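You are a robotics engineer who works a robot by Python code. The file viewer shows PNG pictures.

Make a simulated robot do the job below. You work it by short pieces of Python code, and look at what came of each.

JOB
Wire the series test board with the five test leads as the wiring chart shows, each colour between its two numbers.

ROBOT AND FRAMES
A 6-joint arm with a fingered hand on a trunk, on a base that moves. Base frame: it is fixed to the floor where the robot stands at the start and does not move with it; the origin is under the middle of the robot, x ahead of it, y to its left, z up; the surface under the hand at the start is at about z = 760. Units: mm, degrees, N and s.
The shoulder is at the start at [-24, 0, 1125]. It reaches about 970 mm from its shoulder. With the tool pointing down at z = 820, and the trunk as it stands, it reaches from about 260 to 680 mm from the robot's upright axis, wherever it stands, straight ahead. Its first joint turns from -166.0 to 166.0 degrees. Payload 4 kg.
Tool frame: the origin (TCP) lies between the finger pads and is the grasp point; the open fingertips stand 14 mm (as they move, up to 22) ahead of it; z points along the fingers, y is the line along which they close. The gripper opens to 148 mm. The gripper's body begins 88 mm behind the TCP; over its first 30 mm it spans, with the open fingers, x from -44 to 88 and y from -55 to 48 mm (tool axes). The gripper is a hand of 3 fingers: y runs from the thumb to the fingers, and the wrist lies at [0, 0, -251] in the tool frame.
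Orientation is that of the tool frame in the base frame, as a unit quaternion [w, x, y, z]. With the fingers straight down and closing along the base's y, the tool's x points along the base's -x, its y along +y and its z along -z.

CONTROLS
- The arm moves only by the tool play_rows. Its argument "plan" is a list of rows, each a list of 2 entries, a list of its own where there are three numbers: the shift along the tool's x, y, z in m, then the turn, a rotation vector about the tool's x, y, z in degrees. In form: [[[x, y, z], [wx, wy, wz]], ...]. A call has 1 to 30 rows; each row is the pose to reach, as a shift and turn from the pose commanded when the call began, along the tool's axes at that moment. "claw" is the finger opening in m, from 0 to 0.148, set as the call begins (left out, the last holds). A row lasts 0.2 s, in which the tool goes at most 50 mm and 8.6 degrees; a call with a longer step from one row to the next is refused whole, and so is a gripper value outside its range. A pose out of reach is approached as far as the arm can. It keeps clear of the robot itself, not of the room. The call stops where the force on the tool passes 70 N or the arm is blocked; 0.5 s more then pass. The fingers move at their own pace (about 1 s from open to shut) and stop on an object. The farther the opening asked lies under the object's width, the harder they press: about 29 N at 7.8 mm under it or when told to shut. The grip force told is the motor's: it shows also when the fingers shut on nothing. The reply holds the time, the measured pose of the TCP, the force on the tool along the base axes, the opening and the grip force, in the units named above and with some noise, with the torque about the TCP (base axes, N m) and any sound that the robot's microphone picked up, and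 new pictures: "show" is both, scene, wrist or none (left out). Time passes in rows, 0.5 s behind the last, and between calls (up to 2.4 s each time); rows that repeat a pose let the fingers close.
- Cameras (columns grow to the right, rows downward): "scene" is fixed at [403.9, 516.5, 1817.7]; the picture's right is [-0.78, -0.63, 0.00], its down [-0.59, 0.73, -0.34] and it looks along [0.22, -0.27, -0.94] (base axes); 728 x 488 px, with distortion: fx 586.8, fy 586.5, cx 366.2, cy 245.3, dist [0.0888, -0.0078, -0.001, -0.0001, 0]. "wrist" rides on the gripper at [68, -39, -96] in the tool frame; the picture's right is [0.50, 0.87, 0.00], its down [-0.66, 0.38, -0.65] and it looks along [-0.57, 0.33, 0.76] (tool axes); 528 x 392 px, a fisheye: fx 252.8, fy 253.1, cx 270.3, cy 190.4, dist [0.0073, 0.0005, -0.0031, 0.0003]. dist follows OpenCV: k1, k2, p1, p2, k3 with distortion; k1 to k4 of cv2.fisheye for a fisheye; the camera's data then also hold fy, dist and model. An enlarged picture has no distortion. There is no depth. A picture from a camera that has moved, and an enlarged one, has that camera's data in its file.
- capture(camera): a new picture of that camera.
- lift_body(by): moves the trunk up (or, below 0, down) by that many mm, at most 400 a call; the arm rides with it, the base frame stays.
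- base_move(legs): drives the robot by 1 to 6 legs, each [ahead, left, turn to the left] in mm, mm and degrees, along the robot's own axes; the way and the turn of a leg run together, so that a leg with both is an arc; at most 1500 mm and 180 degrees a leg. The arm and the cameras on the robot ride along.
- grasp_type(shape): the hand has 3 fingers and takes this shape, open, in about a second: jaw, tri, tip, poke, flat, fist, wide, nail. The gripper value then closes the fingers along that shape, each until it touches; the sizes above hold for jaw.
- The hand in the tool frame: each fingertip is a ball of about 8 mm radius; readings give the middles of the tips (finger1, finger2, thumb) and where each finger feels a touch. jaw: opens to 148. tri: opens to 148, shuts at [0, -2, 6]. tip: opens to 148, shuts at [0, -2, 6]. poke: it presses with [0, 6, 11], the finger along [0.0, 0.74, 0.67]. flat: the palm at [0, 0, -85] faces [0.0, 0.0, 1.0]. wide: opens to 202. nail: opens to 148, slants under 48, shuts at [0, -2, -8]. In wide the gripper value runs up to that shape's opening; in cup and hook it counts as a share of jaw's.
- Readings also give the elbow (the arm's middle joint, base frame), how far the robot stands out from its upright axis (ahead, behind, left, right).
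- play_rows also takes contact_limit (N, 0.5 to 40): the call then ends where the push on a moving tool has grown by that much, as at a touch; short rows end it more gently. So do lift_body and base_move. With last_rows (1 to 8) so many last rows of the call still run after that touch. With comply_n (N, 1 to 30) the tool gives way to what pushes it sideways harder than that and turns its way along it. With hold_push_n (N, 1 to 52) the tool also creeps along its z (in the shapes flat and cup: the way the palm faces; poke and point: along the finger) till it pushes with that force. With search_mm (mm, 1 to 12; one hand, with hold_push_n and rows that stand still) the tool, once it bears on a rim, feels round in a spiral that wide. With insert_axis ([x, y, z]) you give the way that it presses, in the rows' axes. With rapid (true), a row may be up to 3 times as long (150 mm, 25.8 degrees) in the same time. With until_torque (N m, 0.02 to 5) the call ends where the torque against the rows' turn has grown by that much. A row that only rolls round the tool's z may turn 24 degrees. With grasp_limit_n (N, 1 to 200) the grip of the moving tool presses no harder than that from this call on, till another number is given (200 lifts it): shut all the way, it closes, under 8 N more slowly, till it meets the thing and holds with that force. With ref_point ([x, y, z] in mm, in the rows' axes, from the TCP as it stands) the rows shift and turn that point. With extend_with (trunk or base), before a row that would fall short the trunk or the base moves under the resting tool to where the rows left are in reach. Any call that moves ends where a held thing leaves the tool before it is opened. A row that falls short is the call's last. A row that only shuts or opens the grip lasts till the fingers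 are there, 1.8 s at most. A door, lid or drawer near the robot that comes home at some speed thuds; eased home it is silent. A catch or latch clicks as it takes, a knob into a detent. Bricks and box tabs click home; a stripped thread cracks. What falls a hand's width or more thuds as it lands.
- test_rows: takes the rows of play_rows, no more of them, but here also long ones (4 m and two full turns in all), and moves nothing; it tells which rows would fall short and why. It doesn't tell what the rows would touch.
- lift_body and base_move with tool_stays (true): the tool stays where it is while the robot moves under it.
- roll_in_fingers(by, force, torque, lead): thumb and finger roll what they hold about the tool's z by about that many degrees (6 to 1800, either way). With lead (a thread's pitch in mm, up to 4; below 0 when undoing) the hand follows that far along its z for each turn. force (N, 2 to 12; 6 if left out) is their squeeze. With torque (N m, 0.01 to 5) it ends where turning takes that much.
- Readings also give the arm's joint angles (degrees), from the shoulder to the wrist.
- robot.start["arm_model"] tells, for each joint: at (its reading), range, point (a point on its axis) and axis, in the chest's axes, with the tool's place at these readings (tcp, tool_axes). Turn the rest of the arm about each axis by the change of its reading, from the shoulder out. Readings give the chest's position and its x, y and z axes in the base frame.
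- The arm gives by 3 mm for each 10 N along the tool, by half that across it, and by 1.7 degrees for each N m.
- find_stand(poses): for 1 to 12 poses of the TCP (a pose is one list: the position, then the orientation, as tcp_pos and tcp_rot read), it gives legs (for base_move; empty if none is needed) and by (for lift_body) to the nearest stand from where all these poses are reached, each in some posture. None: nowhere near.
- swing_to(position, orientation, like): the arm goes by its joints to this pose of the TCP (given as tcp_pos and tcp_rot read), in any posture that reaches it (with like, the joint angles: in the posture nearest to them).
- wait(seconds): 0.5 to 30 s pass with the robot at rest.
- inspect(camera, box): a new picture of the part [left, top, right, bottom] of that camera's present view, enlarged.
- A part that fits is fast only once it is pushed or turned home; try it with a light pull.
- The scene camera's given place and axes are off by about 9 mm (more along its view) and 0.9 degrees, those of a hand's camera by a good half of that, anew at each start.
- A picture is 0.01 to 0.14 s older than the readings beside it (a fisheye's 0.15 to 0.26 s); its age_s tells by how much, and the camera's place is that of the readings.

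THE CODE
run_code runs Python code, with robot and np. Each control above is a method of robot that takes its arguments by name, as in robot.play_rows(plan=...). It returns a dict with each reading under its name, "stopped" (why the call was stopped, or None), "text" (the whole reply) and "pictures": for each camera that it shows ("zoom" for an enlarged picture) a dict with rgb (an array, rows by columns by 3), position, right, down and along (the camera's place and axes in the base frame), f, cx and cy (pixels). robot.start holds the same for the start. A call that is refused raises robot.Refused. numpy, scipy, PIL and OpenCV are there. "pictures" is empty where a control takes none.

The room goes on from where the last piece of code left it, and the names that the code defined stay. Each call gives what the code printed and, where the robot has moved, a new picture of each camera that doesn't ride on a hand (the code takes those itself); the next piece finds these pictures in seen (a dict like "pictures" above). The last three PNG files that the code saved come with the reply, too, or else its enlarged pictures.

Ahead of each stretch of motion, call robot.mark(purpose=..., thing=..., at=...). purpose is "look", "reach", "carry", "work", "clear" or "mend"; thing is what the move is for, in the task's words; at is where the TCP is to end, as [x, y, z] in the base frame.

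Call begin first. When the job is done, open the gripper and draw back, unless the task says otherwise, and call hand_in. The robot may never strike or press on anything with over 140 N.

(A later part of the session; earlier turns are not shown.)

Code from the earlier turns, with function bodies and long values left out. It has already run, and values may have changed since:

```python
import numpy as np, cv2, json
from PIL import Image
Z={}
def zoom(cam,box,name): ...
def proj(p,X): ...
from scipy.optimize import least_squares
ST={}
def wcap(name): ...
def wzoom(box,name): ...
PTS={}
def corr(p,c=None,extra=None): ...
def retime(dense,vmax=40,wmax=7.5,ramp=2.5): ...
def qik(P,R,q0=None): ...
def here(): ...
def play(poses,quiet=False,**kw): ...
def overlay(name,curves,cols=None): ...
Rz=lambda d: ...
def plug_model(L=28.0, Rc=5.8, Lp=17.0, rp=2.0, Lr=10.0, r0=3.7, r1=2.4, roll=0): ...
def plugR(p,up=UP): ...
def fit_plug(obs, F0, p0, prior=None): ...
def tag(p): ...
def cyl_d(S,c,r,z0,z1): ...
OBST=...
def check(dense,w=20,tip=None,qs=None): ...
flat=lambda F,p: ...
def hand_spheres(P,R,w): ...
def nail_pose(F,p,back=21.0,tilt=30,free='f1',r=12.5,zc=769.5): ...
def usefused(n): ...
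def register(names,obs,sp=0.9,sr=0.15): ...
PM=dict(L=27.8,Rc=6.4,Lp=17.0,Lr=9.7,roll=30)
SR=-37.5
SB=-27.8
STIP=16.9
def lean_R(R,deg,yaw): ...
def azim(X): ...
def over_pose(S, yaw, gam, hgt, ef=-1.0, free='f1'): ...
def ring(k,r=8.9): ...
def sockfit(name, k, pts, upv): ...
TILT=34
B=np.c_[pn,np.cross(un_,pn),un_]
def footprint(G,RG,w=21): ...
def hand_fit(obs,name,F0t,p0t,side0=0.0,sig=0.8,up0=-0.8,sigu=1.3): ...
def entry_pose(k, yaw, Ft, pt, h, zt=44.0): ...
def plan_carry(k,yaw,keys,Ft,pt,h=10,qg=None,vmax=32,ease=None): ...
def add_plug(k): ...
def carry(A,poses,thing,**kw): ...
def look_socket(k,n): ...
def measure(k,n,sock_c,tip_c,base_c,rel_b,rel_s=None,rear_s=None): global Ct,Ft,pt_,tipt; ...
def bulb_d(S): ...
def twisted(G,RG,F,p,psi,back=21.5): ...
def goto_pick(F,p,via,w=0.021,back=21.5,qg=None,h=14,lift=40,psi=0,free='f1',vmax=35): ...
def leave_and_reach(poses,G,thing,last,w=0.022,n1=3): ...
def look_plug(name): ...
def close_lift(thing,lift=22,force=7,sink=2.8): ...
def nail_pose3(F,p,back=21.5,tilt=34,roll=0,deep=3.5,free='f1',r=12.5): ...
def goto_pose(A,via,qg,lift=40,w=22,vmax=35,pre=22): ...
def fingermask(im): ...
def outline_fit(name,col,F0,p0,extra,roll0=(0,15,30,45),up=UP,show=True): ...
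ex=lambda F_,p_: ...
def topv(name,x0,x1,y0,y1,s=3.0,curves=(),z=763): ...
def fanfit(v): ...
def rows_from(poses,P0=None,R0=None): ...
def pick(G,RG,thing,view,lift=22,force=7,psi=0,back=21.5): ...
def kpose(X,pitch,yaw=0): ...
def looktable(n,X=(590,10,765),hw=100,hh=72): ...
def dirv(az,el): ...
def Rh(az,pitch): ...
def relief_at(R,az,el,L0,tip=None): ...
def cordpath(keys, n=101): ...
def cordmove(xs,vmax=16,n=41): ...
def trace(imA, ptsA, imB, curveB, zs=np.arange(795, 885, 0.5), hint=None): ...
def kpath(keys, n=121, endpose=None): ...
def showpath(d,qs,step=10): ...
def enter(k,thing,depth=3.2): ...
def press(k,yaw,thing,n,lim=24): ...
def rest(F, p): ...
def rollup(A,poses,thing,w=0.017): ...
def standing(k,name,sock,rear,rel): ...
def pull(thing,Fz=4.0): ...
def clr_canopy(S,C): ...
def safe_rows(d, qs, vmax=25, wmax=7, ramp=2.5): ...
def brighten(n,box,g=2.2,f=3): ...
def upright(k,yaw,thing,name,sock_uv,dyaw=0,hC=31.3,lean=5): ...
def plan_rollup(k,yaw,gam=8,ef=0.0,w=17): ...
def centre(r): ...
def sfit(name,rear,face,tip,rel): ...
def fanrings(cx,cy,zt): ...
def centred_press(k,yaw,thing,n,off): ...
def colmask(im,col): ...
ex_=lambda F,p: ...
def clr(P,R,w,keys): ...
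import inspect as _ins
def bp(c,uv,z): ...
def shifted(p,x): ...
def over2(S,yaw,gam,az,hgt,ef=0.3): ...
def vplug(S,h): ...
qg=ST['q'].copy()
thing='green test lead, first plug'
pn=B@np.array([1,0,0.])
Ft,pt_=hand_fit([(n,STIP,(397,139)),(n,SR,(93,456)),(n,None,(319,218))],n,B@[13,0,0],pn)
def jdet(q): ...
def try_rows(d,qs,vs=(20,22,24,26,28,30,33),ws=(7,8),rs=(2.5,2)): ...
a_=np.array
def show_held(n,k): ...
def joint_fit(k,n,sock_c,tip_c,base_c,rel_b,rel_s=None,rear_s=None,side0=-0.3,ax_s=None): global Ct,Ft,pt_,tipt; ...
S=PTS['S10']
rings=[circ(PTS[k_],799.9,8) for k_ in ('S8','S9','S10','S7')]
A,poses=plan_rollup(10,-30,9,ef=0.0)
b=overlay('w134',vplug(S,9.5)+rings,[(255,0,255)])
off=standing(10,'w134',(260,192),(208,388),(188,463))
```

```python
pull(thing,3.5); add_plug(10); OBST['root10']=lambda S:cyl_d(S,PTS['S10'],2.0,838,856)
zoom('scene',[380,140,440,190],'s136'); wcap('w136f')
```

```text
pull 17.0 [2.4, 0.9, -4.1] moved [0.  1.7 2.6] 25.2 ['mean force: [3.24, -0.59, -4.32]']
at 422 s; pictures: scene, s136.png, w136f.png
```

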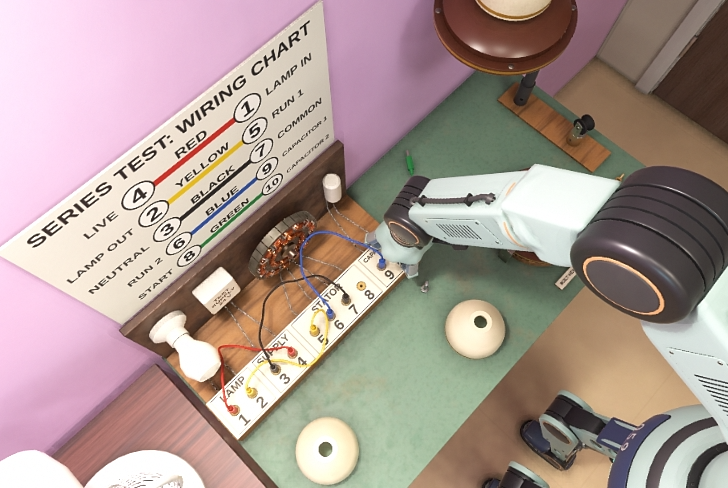

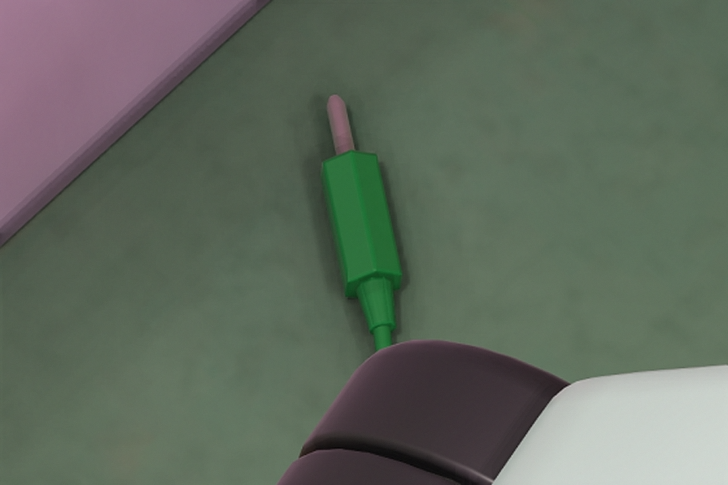

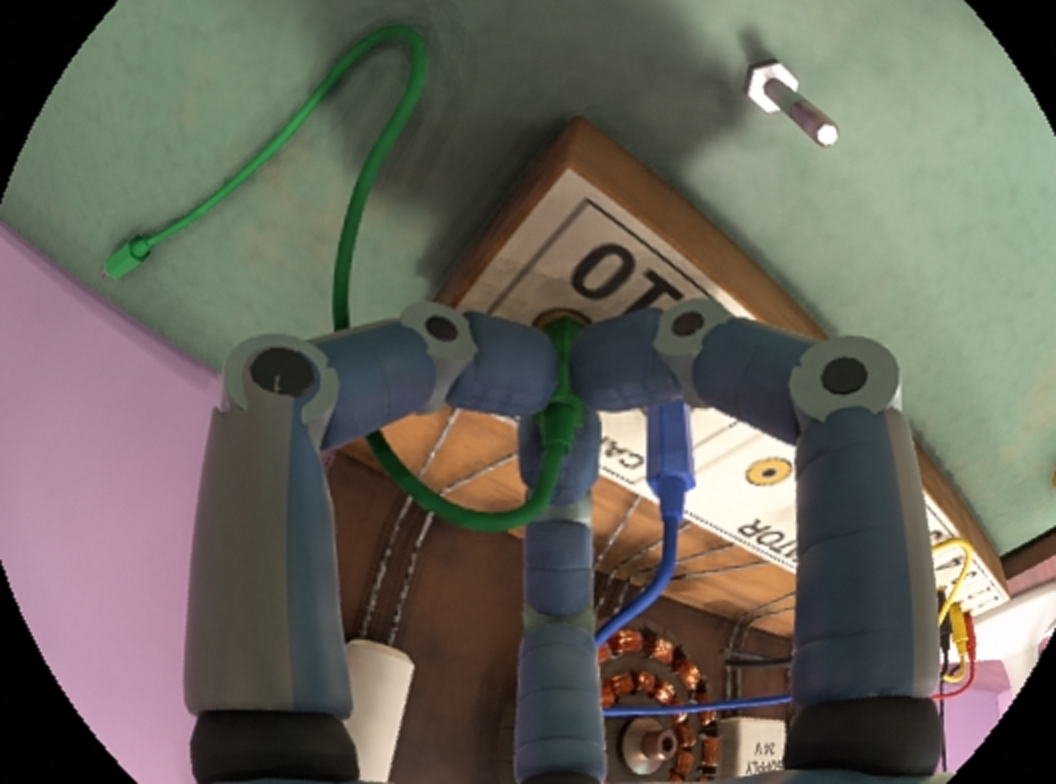

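```python
F,p=sfit('s136',(375,287),(348,163),(334,96),(383,327)); print(F,np.degrees(np.arctan2(p[1],p[0])))
G,RG=nail_pose(F,p,back=22,tilt=TILT); A=(G+[0,0,16],RG)
for gs in ([100,20,-100],[140,20,-120],[-40,-20,60],[-60,-20,90]):
    qg[4:]=gs; q_,e=qik(*A,qg); print(q_.round(0),e)
print(ST['q'])
S=PTS['S8']; keys=['strip','plug7','root7','plug9','root9','plug6','root6','root10','boltA']; print(keys)
for yw in (60,50,40,30,20,10,0,-10,-20,-30,-40,-50,-60,-70):
    A_=entry_pose(8,yw,Ft,pt_,-3); qg[4:]=[-yw*1.5,-33,-120]; q_,e=qik(*A_,qg)
    A2=over_pose(S,yw,9,22,ef=0.3); qg[4:]=[0,25,-100]
    print(yw,clr(*A_,9,keys),q_[4:].round(0),'press',clr(*A2,17,keys[1:5]),qik(*A2,qg)[0][4:].round(0))
```

```text
res [-0.2 -0.7 -0.3 -0.7  0.1  0.2  0.3  1.2  0.  -0. ] sd [0.32 0.39 0.5 ] [0.68 0.53]
[687.95   3.88 765.5 ] -42.3701771208904
[  12.   57.    0.   81.  827.  -16. -741.] 9.501652517994055e-13
[  12.   57.    0.   81.  288.   16. -201.] 5.195069903492505e-13
[ 12.  57.   0.  81. 107. -16. -21.] 4.1531684859805083e-13
[ 12.  57.   0.  81. 107. -16. -21.] 4.852957132764313e-13
[  2.5  43.7   0.   94.8  -8.   26.5 -85.5]
['strip', 'plug7', 'root7', 'plug9', 'root9', 'plug6', 'root6', 'root10', 'boltA']
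60 [2.1, 11.2, 15.2, 7.2, 21.4, 43.9, 47.3, 19.7, 39.1] [-97. -43. -81.] press [6.1, 12.7, 3.8, 8.8] [  14.   33. -190.]
50 [2.1, 7.6, 10.7, 15.1, 27.7, 39.2, 42.4, 14.6, 34.9] [-82. -38. -87.] press [0.4, 6.6, 11.9, 17.4] [  13.   31. -179.]
40 [2.1, 4.1, 5.5, 22.1, 22.8, 35.1, 38.2, 18.3, 34.6] [-65. -35. -93.] press [-5.8, 0.2, 19.2, 25.5] [  11.   29. -167.]
30 [2.1, 1.1, 0.3, 22.5, 17.8, 31.9, 33.4, 28.7, 38.3] [ -47.  -33. -101.] press [-10.6, -5.5, 25.4, 32.9] [   8.   27. -154.]
20 [2.1, -0.7, -4.0, 17.4, 11.2, 29.8, 28.6, 36.7, 45.1] [ -28.  -33. -108.] press [-10.6, -8.0, 26.1, 30.7] [   5.   26. -140.]
10 [2.1, -0.9, -8.4, 13.1, 5.1, 28.4, 24.6, 32.6, 50.5] [  -9.  -32. -115.] press [-8.5, -3.4, 18.9, 23.3] [   1.   26. -126.]
0 [2.1, 0.5, -8.3, 9.8, 1.1, 28.3, 22.1, 30.8, 50.7] [  10.  -33. -121.] press [-1.9, 3.1, 11.5, 15.2] [  -3.   26. -112.]
-10 [2.1, 3.1, -2.9, 7.8, 0.2, 29.6, 22.0, 32.0, 54.9] [  28.  -33. -127.] press [4.2, 9.5, 3.8, 6.5] [ -7.  26. -98.]
-20 [2.1, 6.9, 2.8, 7.2, 3.4, 32.3, 24.6, 36.0, 63.8] [  47.  -34. -134.] press [9.8, 15.9, -3.1, -2.6] [-10.  27. -85.]
-30 [2.1, 11.0, 8.9, 8.1, 8.3, 36.5, 29.5, 41.6, 76.0] [  65.  -36. -141.] press [14.6, 21.4, -7.6, -11.3] [-13.  29. -72.]
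-40 [2.1, 12.3, 15.0, 10.7, 13.2, 41.8, 33.6, 47.4, 80.0] [  81.  -39. -147.] press [15.4, 25.4, -6.6, -6.0] [-15.  31. -60.]
-50 [2.1, 7.6, 21.0, 14.5, 17.4, 33.2, 36.2, 52.9, 79.0] [  96.  -43. -153.] press [11.0, 21.2, -0.9, 2.6] [-16.  33. -49.]
-60 [2.1, 2.3, 19.7, 19.1, 22.2, 22.6, 27.8, 57.2, 78.8] [ 108.  -49. -156.] press [5.7, 15.6, 6.2, 10.7] [-16.  36. -39.]
-70 [2.1, -3.4, 16.3, 23.6, 27.4, 11.5, 16.8, 61.8, 79.1] [ 118.  -55. -158.] press [-0.1, 9.6, 13.3, 18.1] [-16.  38. -29.]
at 422 s; pictures: none, as the robot has not moved
```

```python
qg[4:]=[107,-16,-21]; qe,e=qik(*A,qg)
P0,R0=here(); up=[(P0+[0,0,z],R0) for z in (0,6,22,44,60)]
stsave={k_:(v.copy() if hasattr(v,'copy') else v) for k_,v in ST.items()}
def plan_reach():
    q0=ST['q'][4:].copy(); dq=qe[4:]-q0; Pu=ST['P'].copy()
    keys=[(0,q0,Pu),(0.15,q0+dq*[0.1,0.05,0.12],Pu+[8,-6,26]),(0.45,q0+dq*[0.55,0.25,0.6],[625,140,905]),(0.65,q0+dq*[0.88,0.55,0.9],[655,85,875]),(0.86,q0+dq*[1,0.98,1],A[0]+[-6,10,30]),(1,qe[4:],A[0])]
    return kpath(keys,121,A)
ST['P']=up[-1][0]; ST['q']=qik(*up[-1])[0]
d,qs=plan_reach(); showpath(d,qs); check(d,21,None,qs); print(len(retime(d,35,8.2,2)))
ST.update(stsave); check(up,19)
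```

```text
0 [579. 190. 876.] [  2.  37.   0.  95.  -7.  33. -87.] pin az 154.0 g [ 0.68 -0.   -0.74]
10 [583. 188. 894.] [  4.  35.   0.  97.  -1.  31. -83.] pin az 140.0 g [ 0.68  0.08 -0.73]
20 [589. 183. 902.] [  6.  34.   0.  97.   7.  30. -78.] pin az 122.0 g [ 0.64  0.18 -0.75]
30 [597. 174. 904.] [  9.  34.   0.  98.  19.  28. -70.] pin az 99.0 g [ 0.53  0.28 -0.8 ]
40 [608. 162. 905.] [ 12.  34.   0.  99.  34.  25. -61.] pin az 74.0 g [ 0.35  0.31 -0.88]
50 [620. 146. 905.] [ 14.  35.   0. 100.  50.  22. -51.] pin az 50.0 g [ 0.18  0.25 -0.95]
60 [633. 129. 902.] [ 15.  36.   0. 101.  66.  18. -42.] pin az 27.0 g [ 0.05  0.12 -0.99]
70 [646. 105. 889.] [ 15.  38.   0. 101.  84.  12. -33.] pin az 2.0 g [ 0.   -0.04 -1.  ]
80 [657.  80. 871.] [ 14.  41.   0.  98.  95.   4. -27.] pin az -16.0 g [ 0.01 -0.11 -0.99]
90 [665.  51. 847.] [ 13.  45.   0.  93. 103.  -6. -24.] pin az -29.0 g [ 0.01 -0.08 -1.  ]
100 [671.  26. 820.] [ 12.  51.   0.  87. 107. -14. -22.] pin az -38.0 g [ 0.   -0.02 -1.  ]
110 [676.  16. 799.] [ 12.  54.   0.  83. 107. -15. -21.] pin az -39.0 g [-0.   -0.01 -1.  ]
120 [679.  12. 782.] [ 12.  57.   0.  81. 107. -16. -21.] pin az -40.0 g [-0. -0. -1.]
clear: {'table': (13.4, 1.0), 'panel': (29.8, 0.78), 'wall': (3.2, 1.0), 'fan': (30.8, 0.52), 'root9': (29.5, 0.0), 'plug10': (34.2, 0.0), 'root10': (20.4, 0.0)}
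27
clear: {'strip': (10.0, 0.0), 'base': (32.0, 0.0), 'boltA': (31.1, 0.0), 'plug9': (12.8, 0.0), 'root9': (17.3, 0.5), 'plug10': (1.5, 0.0), 'root10': (6.0, 0.5)}
at 422 s; pictures: none, as the robot has not moved
```

```python
c=corr(Z['s136']); S_=hand_spheres(G,RG,21); dd=OBST['wall'](S_); i=np.argsort(dd)[:5]; print(i,dd[i],S_[i].round(0)); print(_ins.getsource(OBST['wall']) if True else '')
def bp2(c,uv,z): return least_squares(lambda x:proj(c,np.r_[x,z])[0]-uv,[650,50]).x
print([bp2(c,a_(u,float),760) for u in ((0,247),(272,0),(0,232),(255,0))])
zoom('scene',[335,110,445,200],'s137')
```

```text
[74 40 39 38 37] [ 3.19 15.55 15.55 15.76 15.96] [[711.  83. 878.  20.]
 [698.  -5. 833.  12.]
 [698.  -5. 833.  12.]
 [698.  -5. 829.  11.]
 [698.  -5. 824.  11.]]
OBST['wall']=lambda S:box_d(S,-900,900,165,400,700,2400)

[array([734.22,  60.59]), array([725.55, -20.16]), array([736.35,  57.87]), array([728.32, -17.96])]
at 422 s; pictures: s137.png
```

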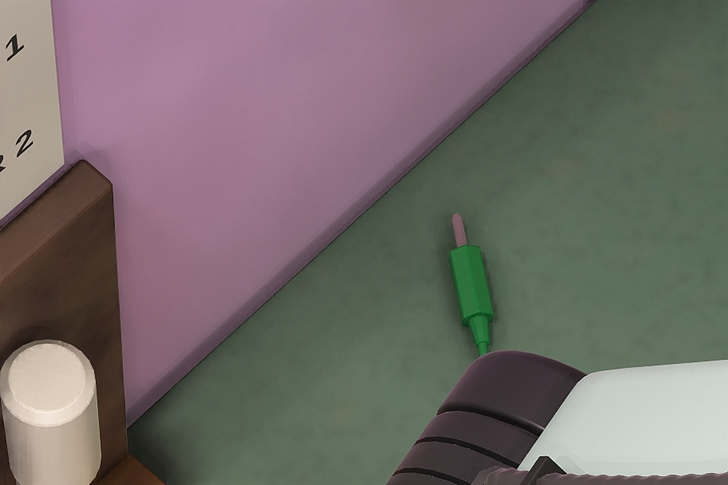

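```python
pp=dirv(-37,0); G,RG=nail_pose(F-p*22+pp*22,pp,back=22,tilt=TILT); A=(G+[0,0,16],RG); qe,e=qik(*A,qg)
ST['P']=up[-1][0]; ST['q']=qik(*up[-1])[0]; d,qs=plan_reach(); check(d,21,None,qs); ST.update(stsave)
robot.mark(purpose='clear',thing='green test lead, first plug',at=up[-1][0].round().tolist())
r=play(up,claw=0.021,grasp_limit_n=200)
d,qs=plan_reach(); check(d,21,None,qs)
cands=try_rows(d,qs,vs=(26,30,34),ws=(7.6,8.0,8.3),rs=(2,))
```

```text
clear: {'table': (13.4, 1.0), 'panel': (32.3, 0.79), 'wall': (9.7, 1.0), 'fan': (26.1, 0.54), 'root9': (29.5, 0.0), 'plug10': (34.2, 0.0), 'root10': (20.4, 0.0)}
time: 425.0 | tcp_pos: [579.2, 190.0, 881.2] | tcp_rot: [0.066, 0.0, 0.997, -0.038] | ft_force: [-0.2, -0.5, 0.2] | wrist_torque: [-0.04, -0.04, 0.01] | width: 22.1 | grip_force: 0.0 | fingertips: [[16.9, 10.1, -7.8], [-16.4, 8.5, -7.8], [0.3, -18.2, -8.3]] | joint angles: [2.5, 36.6, 0.0, 95.7, -6.9, 32.5, -87.0] | joints allow a turn about the tool's z of: [260.0, -80.0]
clear: {'table': (13.4, 1.0), 'panel': (32.2, 0.79), 'wall': (9.7, 1.0), 'fan': (26.0, 0.54), 'root9': (33.6, 0.0), 'root10': (24.7, 0.0)}
26 7.6 2 29 [3.2, -2.6] every row is in reach
26 8.0 2 28 [3.2, -2.6] every row is in reach
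26 8.3 2 27 [3.2, -2.6] every row is in reach
30 7.6 2 29 [5.0, -0.6, -7.1] every row is in reach
30 8.0 2 28 [5.0, -0.6, -7.1] every row is in reach
30 8.3 2 27 [5.0, -0.6, -7.1] every row is in reach
34 7.6 2 29 [5.9, 0.3, -5.4] every row is in reach
34 8.0 2 27 [6.7, 1.3, -5.4] every row is in reach
34 8.3 2 27 [6.7, 1.3, -5.4] every row is in reach
at 425 s; pictures: scene
```

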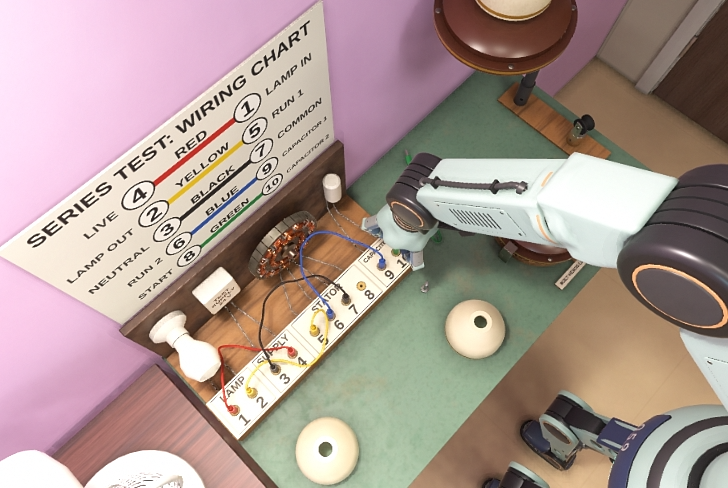

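```python
wcap('w138f')
```

```text
at 425 s; pictures: w138f.png
```

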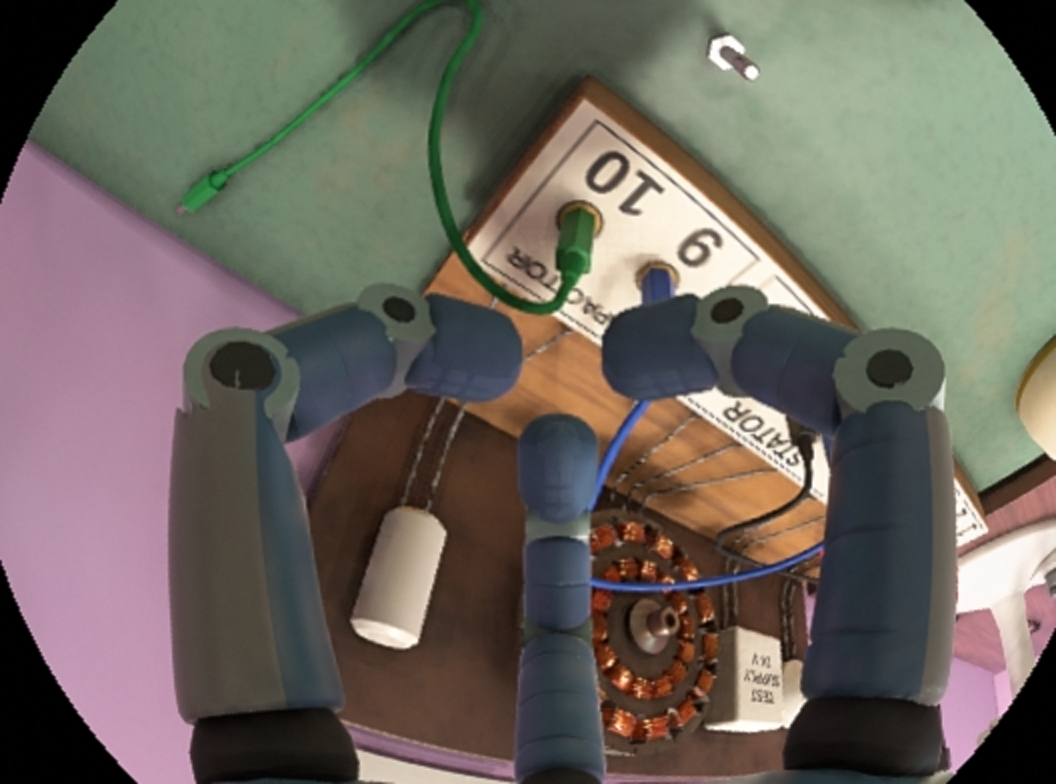

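```python
thing='green test lead, second plug'
poses=[c_[4] for c_ in cands if c_[0]==26 and c_[1]==8.0][0]
robot.mark(purpose='reach',thing=thing,at=G.round().tolist())
r=play(poses); look_plug('w139')
```

```text
time: 431.1 | tcp_pos: [678.3, 12.5, 779.8] | tcp_rot: [0.161, 0.955, -0.057, 0.243] | ft_force: [-1.1, 0.3, 0.1] | wrist_torque: [0.04, -0.01, 0.0] | width: 22.1 | grip_force: 0.1 | fingertips: [[16.9, 10.1, -7.8], [-16.4, 8.5, -7.8], [0.3, -18.2, -8.3]] | joint angles: [13.3, 56.7, 0.0, 82.1, 101.6, -11.7, -21.0] | joints allow a turn about the tool's z of: [190.0, -150.0]
hand off goal [-2.45 -0.4  14.02]
at 431 s; pictures: scene, w139.png, w139f.png, fit.png
```

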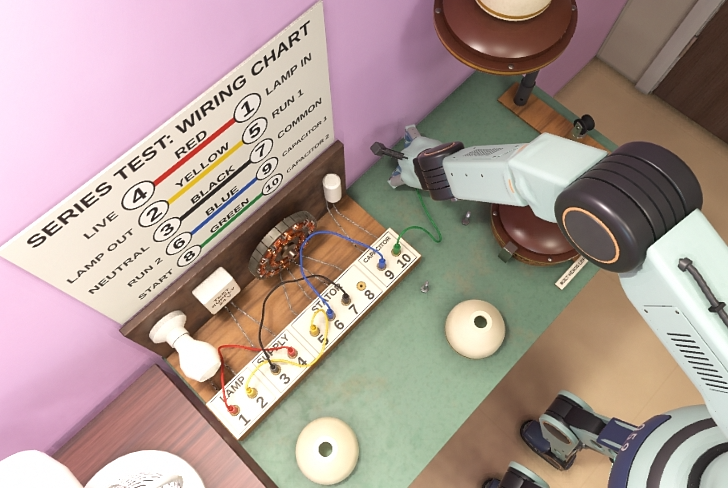

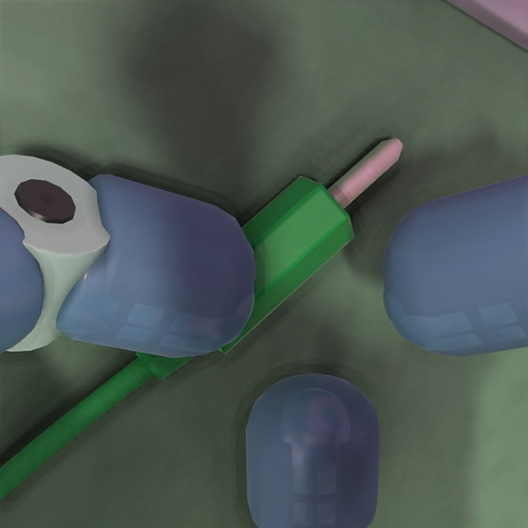

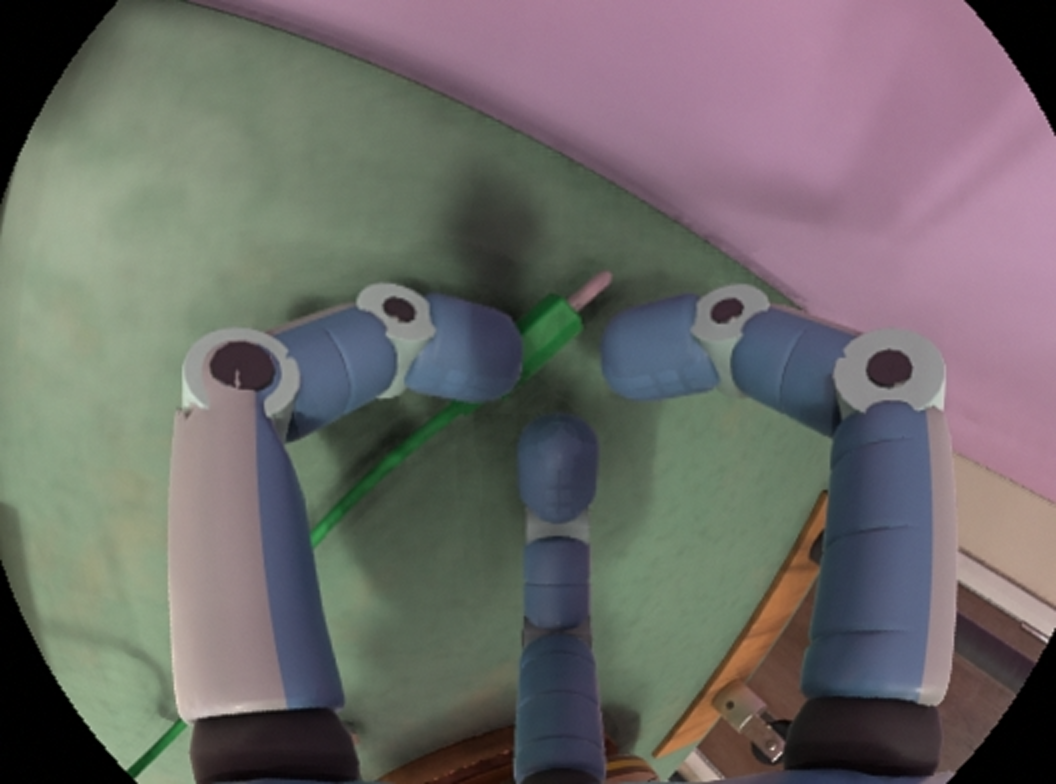

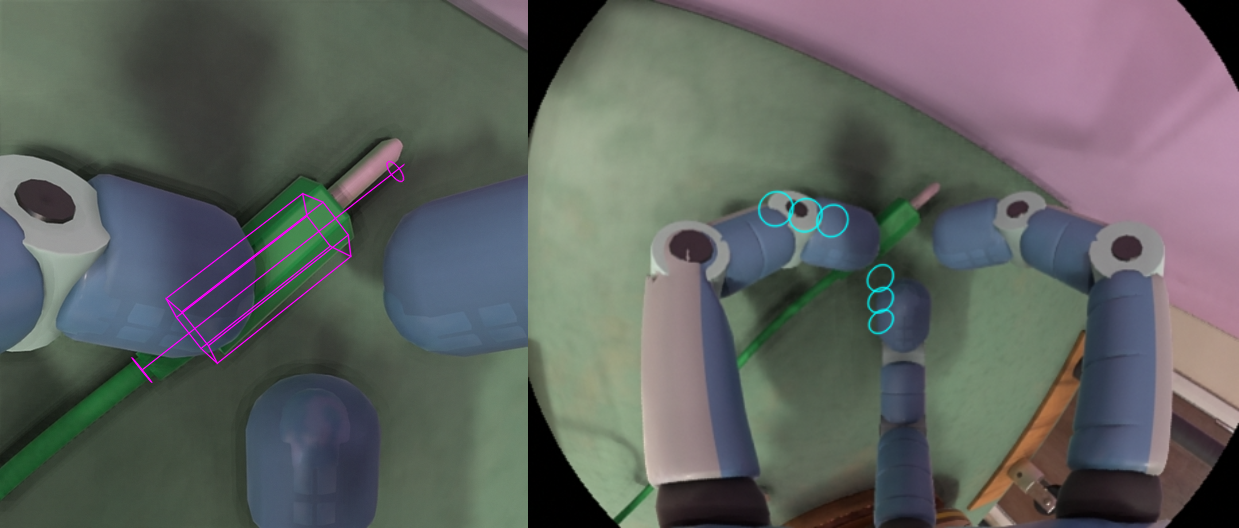

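```python
zoom('scene',[380,140,440,190],'s139')
ow=[('w139',STIP,(399,144)),('w139',SR,(148,366)),('w139',None,(340,196))]
os_=[('s136',STIP,(334,96)),('s136',SB,(375,287)),('s136',SR,(383,327)),('s136',0,(348,163))]
for obs,pr in ((ow,flat),(ow+os_,None)):
    F_,p_=fit_plug(obs,F,p,pr); print(F_,np.degrees(np.arctan2(p_[1],p_[0])),np.degrees(np.arcsin(p_[2])),'rear z',(F_-p_*27.8)[2])
```

```text
res [ 0.2 -0.2 -0.2  0.1 -0.1  0.2  0.1] sd [0.27 0.37 0.46] [0.71 0.57]
[690.23   4.96 765.43] -38.412723042934104 -0.02772728621999749 rear z 765.4423273604219
res [-1.   2.6  0.1 -2.1 -1.2 -2.9  0.1  0.2 -1.2  1.3 -0.7 -1.2  1.5] sd [0.19 0.41 0.64] [0.59 1.04]
[689.4    2.86 762.17] -40.255205354268014 -0.784396358892421 rear z 762.5468574877093
at 431 s; pictures: s139.png
```

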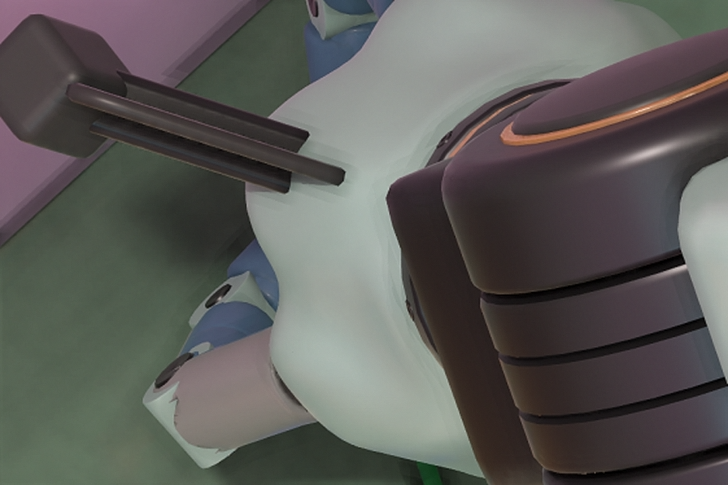

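```python
F,p=fit_plug(ow,F,p,flat); pp=dirv(-37,0)
G,RG=nail_pose(F-p*22+pp*22,pp,back=22.3,tilt=TILT); check([(G,RG)]*2,21)
ok=pick(G,RG,thing,'w139'); wzoom([225,110,345,240],'w140')
```

```text
res [ 0.2 -0.2 -0.2  0.1 -0.1  0.2  0.1] sd [0.27 0.37 0.46] [0.71 0.57]
clear: {'table': (-2.6, 0.0), 'wall': (8.7, 0.0)}
touch [1.73 0.2  3.04] stopped in row 11: the force on the tool changed by as much as was asked; the commanded pose now lies on the row's line, as far along as the tool got [-0.4, -0.7, 1.8]
tips [[12.0, -0.3, 17.5], [-11.4, -16.3, 1.4], [-12.0, 15.9, 1.9]] touch [None, None, [-23.8, 34.4, -8.2]]
closed [ 1.63  0.6  -0.26] [0.1, -0.5, 5.8] 11.5 2.4
tips [[4.0, -0.7, 15.2], [-9.3, -12.9, 4.5], [-10.3, 11.0, 3.9]] touch [[3.9, -1.3, 5.2], [-8.9, -5.7, -1.7], [-21.8, 30.6, -6.0]]
grip [0.6, 0.3, 4.9] 10.4 7.4
tips [[0.4, -0.6, 14.1], [-9.1, -12.9, 3.6], [-10.3, 11.0, 3.9]] touch [[-0.1, -1.1, 4.8], [-7.7, -4.4, -0.8], [-9.0, 5.0, -2.0]]
time: 437.0 | tcp_pos: [682.1, 14.0, 787.1] | tcp_rot: [0.16, 0.955, -0.055, 0.244] | ft_force: [0.9, -1.5, -0.3] | wrist_torque: [0.01, 0.03, 0.02] | width: 10.4 | grip_force: 3.2 | fingertips: [[9.2, 5.1, -9.2], [-11.3, 6.6, -7.8], [0.4, -12.8, -7.9]] | touch: [-, [-10.5, 0.5, -3.6], [-4.5, -8.4, -4.0]] | joint angles: [13.1, 56.3, 0.0, 81.6, 105.7, -12.0, -25.1] | joints allow a turn about the tool's z of: [200.0, -150.0]
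tips [[3.6, 0.2, 13.5], [-9.7, -11.4, 2.8], [-9.4, 11.3, 3.2]] touch [None, [-9.3, -5.7, -2.0], [-8.9, 5.0, -1.2]]
at 437 s; pictures: scene, w140.png
```

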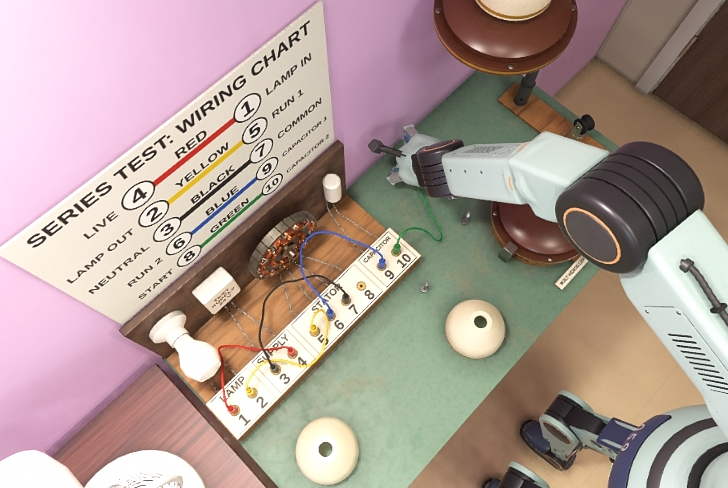

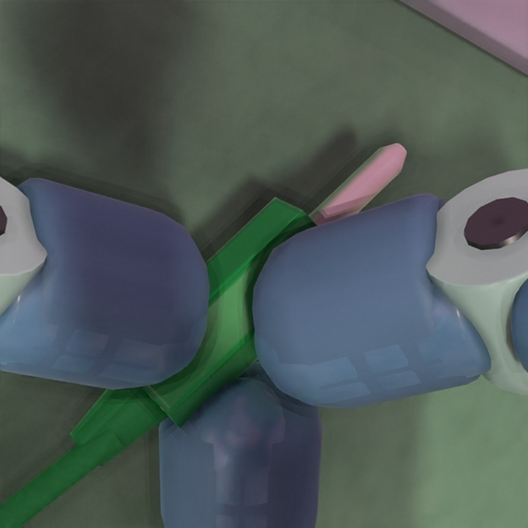

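```python
n='w140'
Ft,pt_=hand_fit([(n,STIP,(401,150)),(n,SR,(89,451)),(n,None,(322,222))],n,B@[13,0,0],pn,side0=0.0); tipt=Ft+pt_*17
k=8; yaw=-42
A=entry_pose(k,yaw,Ft,pt_,16); qg[4:]=[85,-40,-148]; qe,e=qik(*A,qg); print(A[0],qe,e)
q0=ST['q'][4:].copy(); P0=ST['P'].copy()
keys=[(0,q0,P0),(0.14,[104,-9,-30],P0+[-12,26,52]),(0.32,[98,-6,-62],[652,120,915]),(0.52,[92,-8,-112],[640,205,1000]),(0.66,[88,-25,-140],[632,255,1020]),(0.84,qe[4:],[A[0][0]+14,A[0][1]-8,925]),(1,qe[4:],A[0])]
d,qs=kpath(keys,121,A); showpath(d,qs); check(d,6,tipt,qs)
top=PTS['S10']+[0,0,38]
print([round(float(np.linalg.norm(P+R@(Ft-pt_*38)-top))) for P,R in d[::10]])
poses=safe_rows(d,qs,28,7.5,2.5)
```

```text
res [-0.7 -0.6 -0.2 -0.2 -0.8  0.1 -0.  -0.1] sd [0.26 0.47 0.6 ] [1.33 1.88]
face [13.78  0.57 -0.69] dir [1.   0.02 0.01] angle to z 56.6
[593.48 275.61 846.1 ] [ -19.     44.1     0.    105.88   86.14  -39.67 -152.79] 3.85257479242107e-13
0 [682.  14. 787.] [ 13.  56.   0.  82. 106. -12. -25.] pin az -35.0 g [ 0. -0. -1.]
10 [675.  26. 817.] [ 13.  51.   0.  87. 105. -10. -27.] pin az -32.0 g [ 0. -0. -1.]
20 [667.  48. 850.] [ 12.  46.   0.  92. 103.  -8. -32.] pin az -25.0 g [-0.    0.04 -1.  ]
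30 [659.  86. 885.] [ 10.  40.   0.  98. 101.  -7. -47.] pin az -7.0 g [ 0.01  0.18 -0.98]
40 [651. 126. 921.] [  7.  34.   0. 103.  98.  -6. -65.] pin az 13.0 g [ 0.07  0.35 -0.93]
50 [646. 162. 961.] [  4.  28.   0. 106.  95.  -6. -86.] pin az 33.0 g [ 0.18  0.53 -0.83]
60 [641. 197. 995.] [   0.   23.    0.  109.   93.   -8. -107.] pin az 52.0 g [ 0.37  0.64 -0.67]
70 [ 637.  232. 1013.] [  -6.   21.    0.  110.   90.  -14. -127.] pin az 65.0 g [ 0.62  0.63 -0.47]
80 [ 631.  256. 1020.] [ -12.   22.    0.  111.   88.  -26. -141.] pin az 71.0 g [ 0.83  0.49 -0.27]
90 [620. 263. 984.] [ -16.   27.    0.  110.   87.  -35. -149.] pin az 80.0 g [ 0.94  0.29 -0.18]
100 [608. 267. 929.] [ -18.   34.    0.  109.   86.  -40. -153.] pin az 106.0 g [ 0.98  0.12 -0.15]
110 [600. 272. 887.] [ -19.   39.    0.  108.   86.  -40. -153.] pin az 124.0 g [ 0.98  0.06 -0.18]
120 [593. 276. 846.] [ -19.   44.    0.  106.   86.  -40. -153.] pin az 138.0 g [ 0.98  0.02 -0.21]
clear: {'table': (20.2, 0.0), 'strip': (13.9, 1.0), 'panel': (26.5, 0.14), 'wall': (7.6, 0.0), 'plug7': (12.8, 0.98), 'root7': (16.0, 0.95), 'plug9': (24.4, 1.0), 'root9': (16.5, 1.0)}
[189, 169, 147, 124, 119, 141, 173, 197, 214, 185, 139, 108, 89]
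30 rows, least |q6| 6.0 every row is in reach
at 437 s; pictures: scene
```

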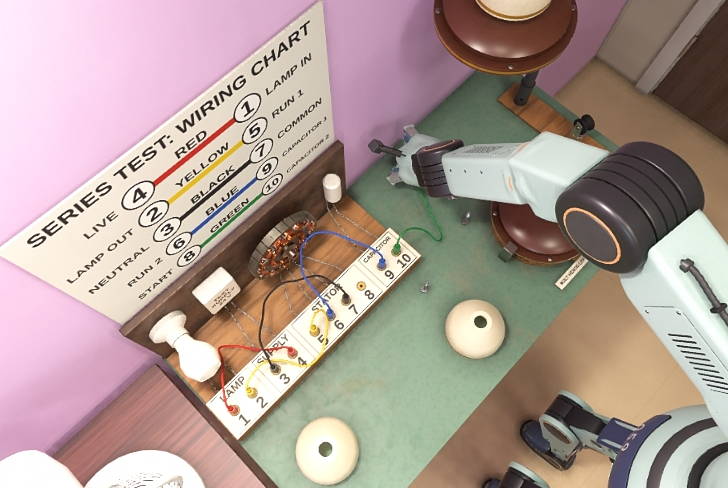

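```python
keys=[(0,q0,P0),(0.14,[104,-9,-29],P0+[-13,22,62]),(0.32,[98,-6,-60],[660,118,935]),(0.52,[92,-8,-112],[662,200,1012]),(0.66,[88,-25,-141],[650,255,1035]),(0.84,qe[4:],[A[0][0]+18,A[0][1]-6,930]),(1,qe[4:],A[0])]
d,qs=kpath(keys,121,A); check(d,6,tipt,qs)
print([round(float(np.linalg.norm(P+R@(Ft-pt_*38)-top))) for P,R in d[::10]])
poses=safe_rows(d,qs,30,7.7,2.5)
```

```text
clear: {'table': (20.2, 0.0), 'strip': (13.9, 1.0), 'panel': (29.5, 0.16), 'wall': (7.6, 0.0), 'plug7': (12.5, 0.98), 'root7': (15.0, 0.95), 'plug9': (24.4, 1.0), 'root9': (16.5, 1.0)}
[189, 170, 152, 134, 137, 161, 190, 216, 232, 198, 145, 111, 89]
30 rows, least |q6| 6.0 every row is in reach
at 437 s; pictures: scene
```

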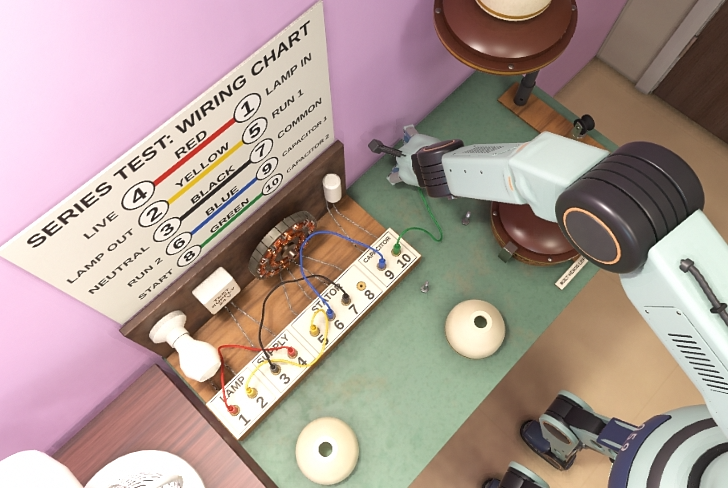

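```python
r=carry(A,poses,thing)
look_socket(8,141)
```

```text
time: 443.5 | tcp_pos: [595.3, 276.1, 846.2] | tcp_rot: [0.306, 0.112, 0.92, -0.218] | ft_force: [-0.2, 0.3, -0.7] | wrist_torque: [-0.01, 0.0, 0.0] | width: 9.7 | grip_force: 4.7 | fingertips: [[7.7, 5.7, -9.9], [-12.5, 6.1, -7.7], [0.4, -12.8, -7.9]] | touch: [[2.2, 2.2, -3.0], [-9.8, -0.1, -2.0], [-4.7, -8.9, -3.3]] | joint angles: [-18.9, 44.4, 0.0, 105.3, 86.6, -40.0, -152.9] | joints allow a turn about the tool's z of: [320.0, -20.0]
tips [[2.4, -1.1, 13.5], [-10.8, -11.5, 2.0], [-9.4, 11.3, 3.2]] touch [[0.8, -0.8, 4.2], [-8.2, -4.8, -3.1], [-8.9, 5.4, -2.0]]
off [1.82 0.49 0.1 ]
w141b socket predicted at [464.  55.]
w141c socket predicted at [379. 196.]
at 444 s; pictures: scene, w141b.png, w141c.png, s141.png
```

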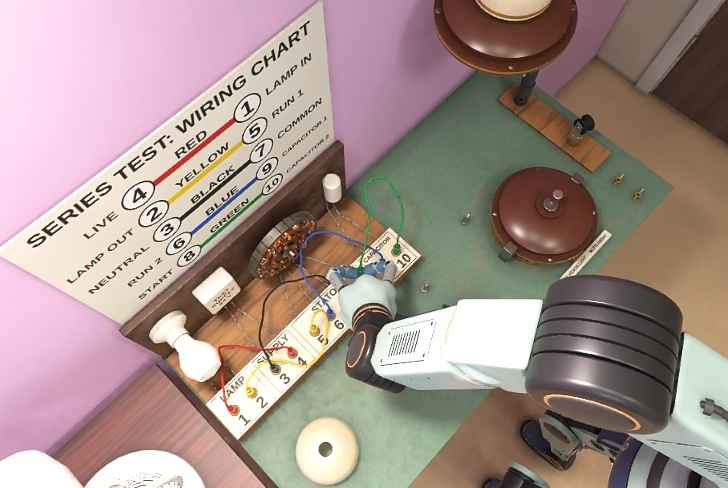

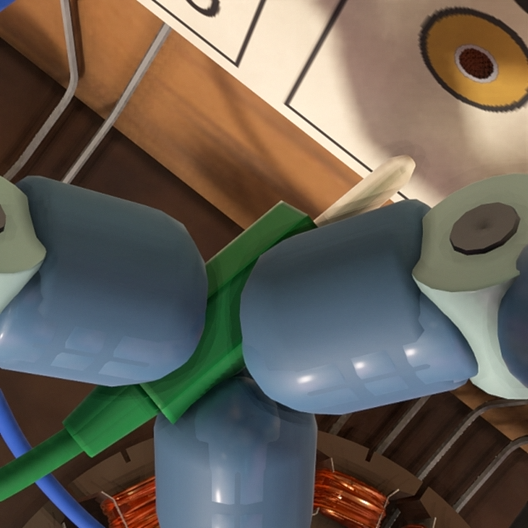

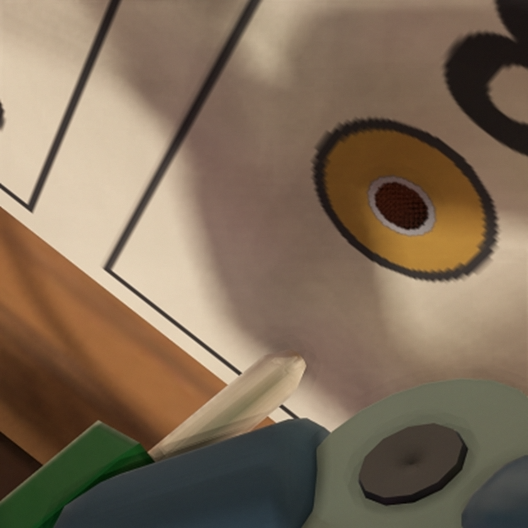

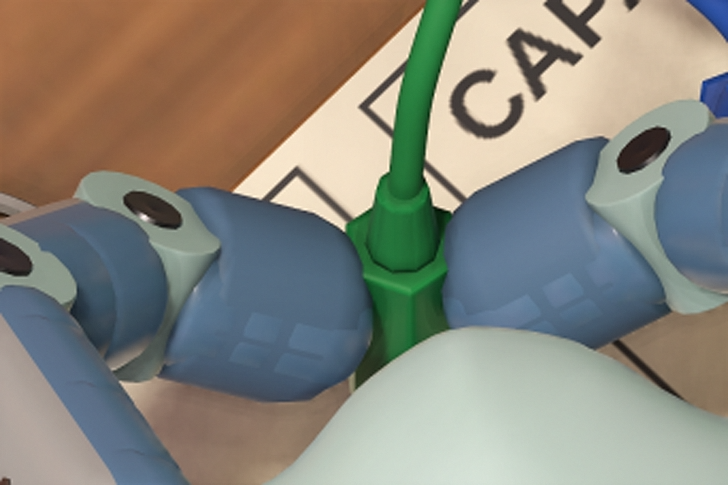

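```python
joint_fit(8,141,a_((402,206)),a_((294,367)),a_((165,466)),a_((77,440)),a_((403,192)),a_((400,245)),side0=0.1,ax_s=a_((395,340)))
p=Z['w141br']; F_=p['P']+p['R']@Ft; p_=p['R']@pt_
im=overlay('s141',[F_+c@plugR(p_,up=np.array([1.,0,0])).T for c in plug_model(**PM)],[(255,0,255)])
Image.fromarray(np.hstack([cv2.resize(im,(792,528)),show_held('w141br',8),show_held('w141cr',8)])).save('fit.png')
```

```text
x [-0.09 -1.92  0.34 -0.05 -0.01  0.   13.55 -0.74 -0.83 -0.05  0.04] 
res [-0.5 -0.2 -0.2 -0.5  0.   0.1 -1.2  0.1 -0.7 -0.3  1.   0.3  0.6 -0.7 -1.  -0.1 -2.1  0.4 -0.3 -0.1  0. ]
tip-S [ 2.26  0.91 17.19] sd [0.84 0.28 0.6 ] dir [-0.13  0.22 -0.97]
at 444 s; pictures: fit.png
```

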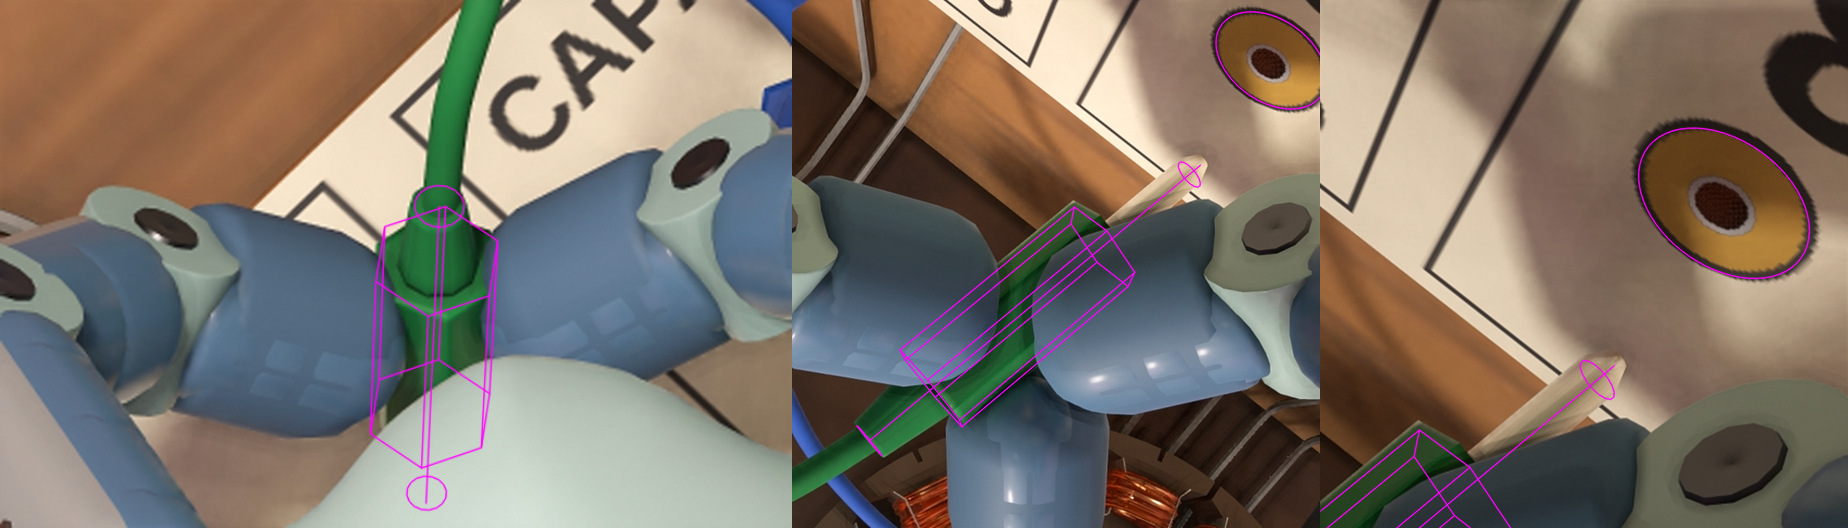

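```python
ST['P']=ST['P']+np.array([-0.3,0,0.2])
enter(8,thing)
wzoom([280,110,340,170],'w142c')
```

```text
time: 445.9 | tcp_pos: [595.3, 275.0, 824.5] | tcp_rot: [0.306, 0.114, 0.919, -0.219] | ft_force: [0.8, -0.4, 1.5] | wrist_torque: [-0.03, -0.01, 0.01] | width: 10.7 | grip_force: 3.1 | fingertips: [[9.2, 4.8, -9.9], [-12.5, 6.1, -7.7], [0.4, -12.8, -7.9]] | touch: [-, [-10.5, 0.3, -3.3], [-4.4, -9.2, -4.0]] | joint angles: [-18.8, 47.0, 0.0, 104.6, 84.2, -40.1, -149.8] | joints allow a turn about the tool's z of: [320.0, -20.0]
tips [[3.1, 0.4, 14.0], [-10.8, -11.5, 2.0], [-9.4, 11.3, 3.2]] touch [None, [-9.3, -5.5, -2.3], [-9.2, 5.8, -1.4]]
tip-S [ 3.45  1.44 -5.23]
at 446 s; pictures: scene, w142c.png
```

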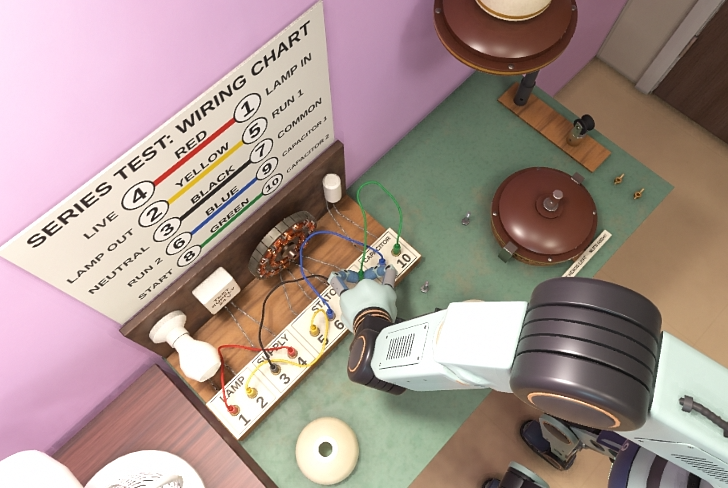

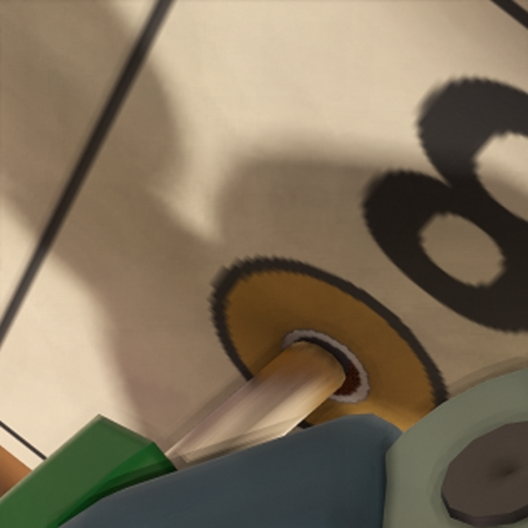

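```python
S=PTS['S8']; Ps=[]
for i in range(6):
    r_=robot.capture(camera='wrist'); Ps.append(r_.get('tcp_pos',r_['pictures']['wrist']['position']))
print(np.array(Ps).round(1))
suv=a_((326,366)); p0=Z['w142c']
def res(x):
    q=shifted(p0,np.r_[x,0,0,0]); F_=q['P']+q['R']@Ft; pw=q['R']@pt_; X=F_+pw*(S[2]-F_[2])/pw[2]
    return np.r_[(proj(corr(q),S)[0]-suv)/1.5,(X-S)[:2]/0.4,x/1.5]
s=least_squares(res,np.zeros(3)); print(s.x,s.fun.round(1)); Z['w142d']=shifted(p0,np.r_[s.x,0,0,0]); usefused('w142d'); print('tip',ST['P']+ST['R']@tipt-S)
Image.fromarray(show_held('w142d',8)).save('fit.png')
Ct=Ft-pt_*22.5; keys=['strip','plug7','root7','plug9','root9','plug6']; print(keys,clr(*here(),9,keys))
for ln in (5,8,12):
    for dy in (0,-5,-10,-15):
        R_=Rz(dy)@lean_R(ST['R'],ln,-42); P_=S+[0,0,31.8]-R_@Ct; print(ln,dy,clr(P_,R_,9,keys),clr(P_,R_,17,keys[1:5]),qik(P_,R_)[0][4:].round(0))
```

```text
[[475.9 290.6 864.9]
 [475.9 290.6 864.9]
 [475.9 290.6 864.9]
 [475.9 290.6 864.9]
 [475.9 290.6 864.9]
 [475.9 290.6 864.9]]
[-2.08 -0.78  2.21] [-0.1  0.1  0.6  0.  -1.4 -0.5  1.5]
tip [-0.13  0.6  -2.58]
['strip', 'plug7', 'root7', 'plug9', 'root9', 'plug6'] [2.6, 15.0, 15.1, 10.9, 12.8, 43.0]
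5 0 [2.1, 7.1, 8.6, 17.4, 21.2, 35.4] [8.0, 10.8, 15.3, 18.6] [  91.  -36. -156.]
5 -5 [2.1, 9.0, 11.8, 19.8, 23.6, 37.9] [9.9, 14.0, 17.9, 21.4] [  98.  -38. -158.]
5 -10 [2.1, 8.5, 14.9, 22.2, 26.1, 33.0] [8.7, 16.3, 20.7, 24.2] [ 104.  -41. -160.]
5 -15 [2.1, 5.9, 17.0, 24.7, 28.6, 27.9] [6.0, 18.1, 23.4, 27.1] [ 110.  -44. -162.]
8 0 [4.2, 7.6, 9.9, 16.8, 20.5, 36.7] [8.4, 12.1, 14.6, 17.9] [  96.  -33. -162.]
8 -5 [4.2, 9.4, 13.1, 19.2, 23.0, 37.9] [10.3, 14.8, 17.2, 20.7] [ 102.  -36. -163.]
8 -10 [4.2, 8.6, 15.7, 21.6, 25.5, 33.1] [8.8, 16.7, 19.9, 23.5] [ 108.  -39. -165.]
8 -15 [4.2, 5.9, 17.4, 24.1, 28.0, 27.9] [6.1, 18.4, 22.7, 26.3] [ 114.  -42. -166.]
12 0 [7.1, 8.2, 11.7, 16.0, 19.2, 38.2] [8.9, 13.3, 13.7, 17.0] [ 103.  -30. -170.]
12 -5 [7.1, 10.0, 14.4, 18.3, 22.1, 38.0] [10.8, 15.3, 16.3, 19.7] [ 109.  -33. -171.]
12 -10 [7.1, 8.7, 16.1, 20.7, 24.6, 33.1] [8.8, 17.1, 19.0, 22.5] [ 114.  -36. -172.]
12 -15 [7.1, 6.0, 17.1, 23.2, 27.1, 27.9] [6.2, 18.1, 21.7, 25.4] [ 119.  -39. -172.]
at 446 s; pictures: fit.png
```

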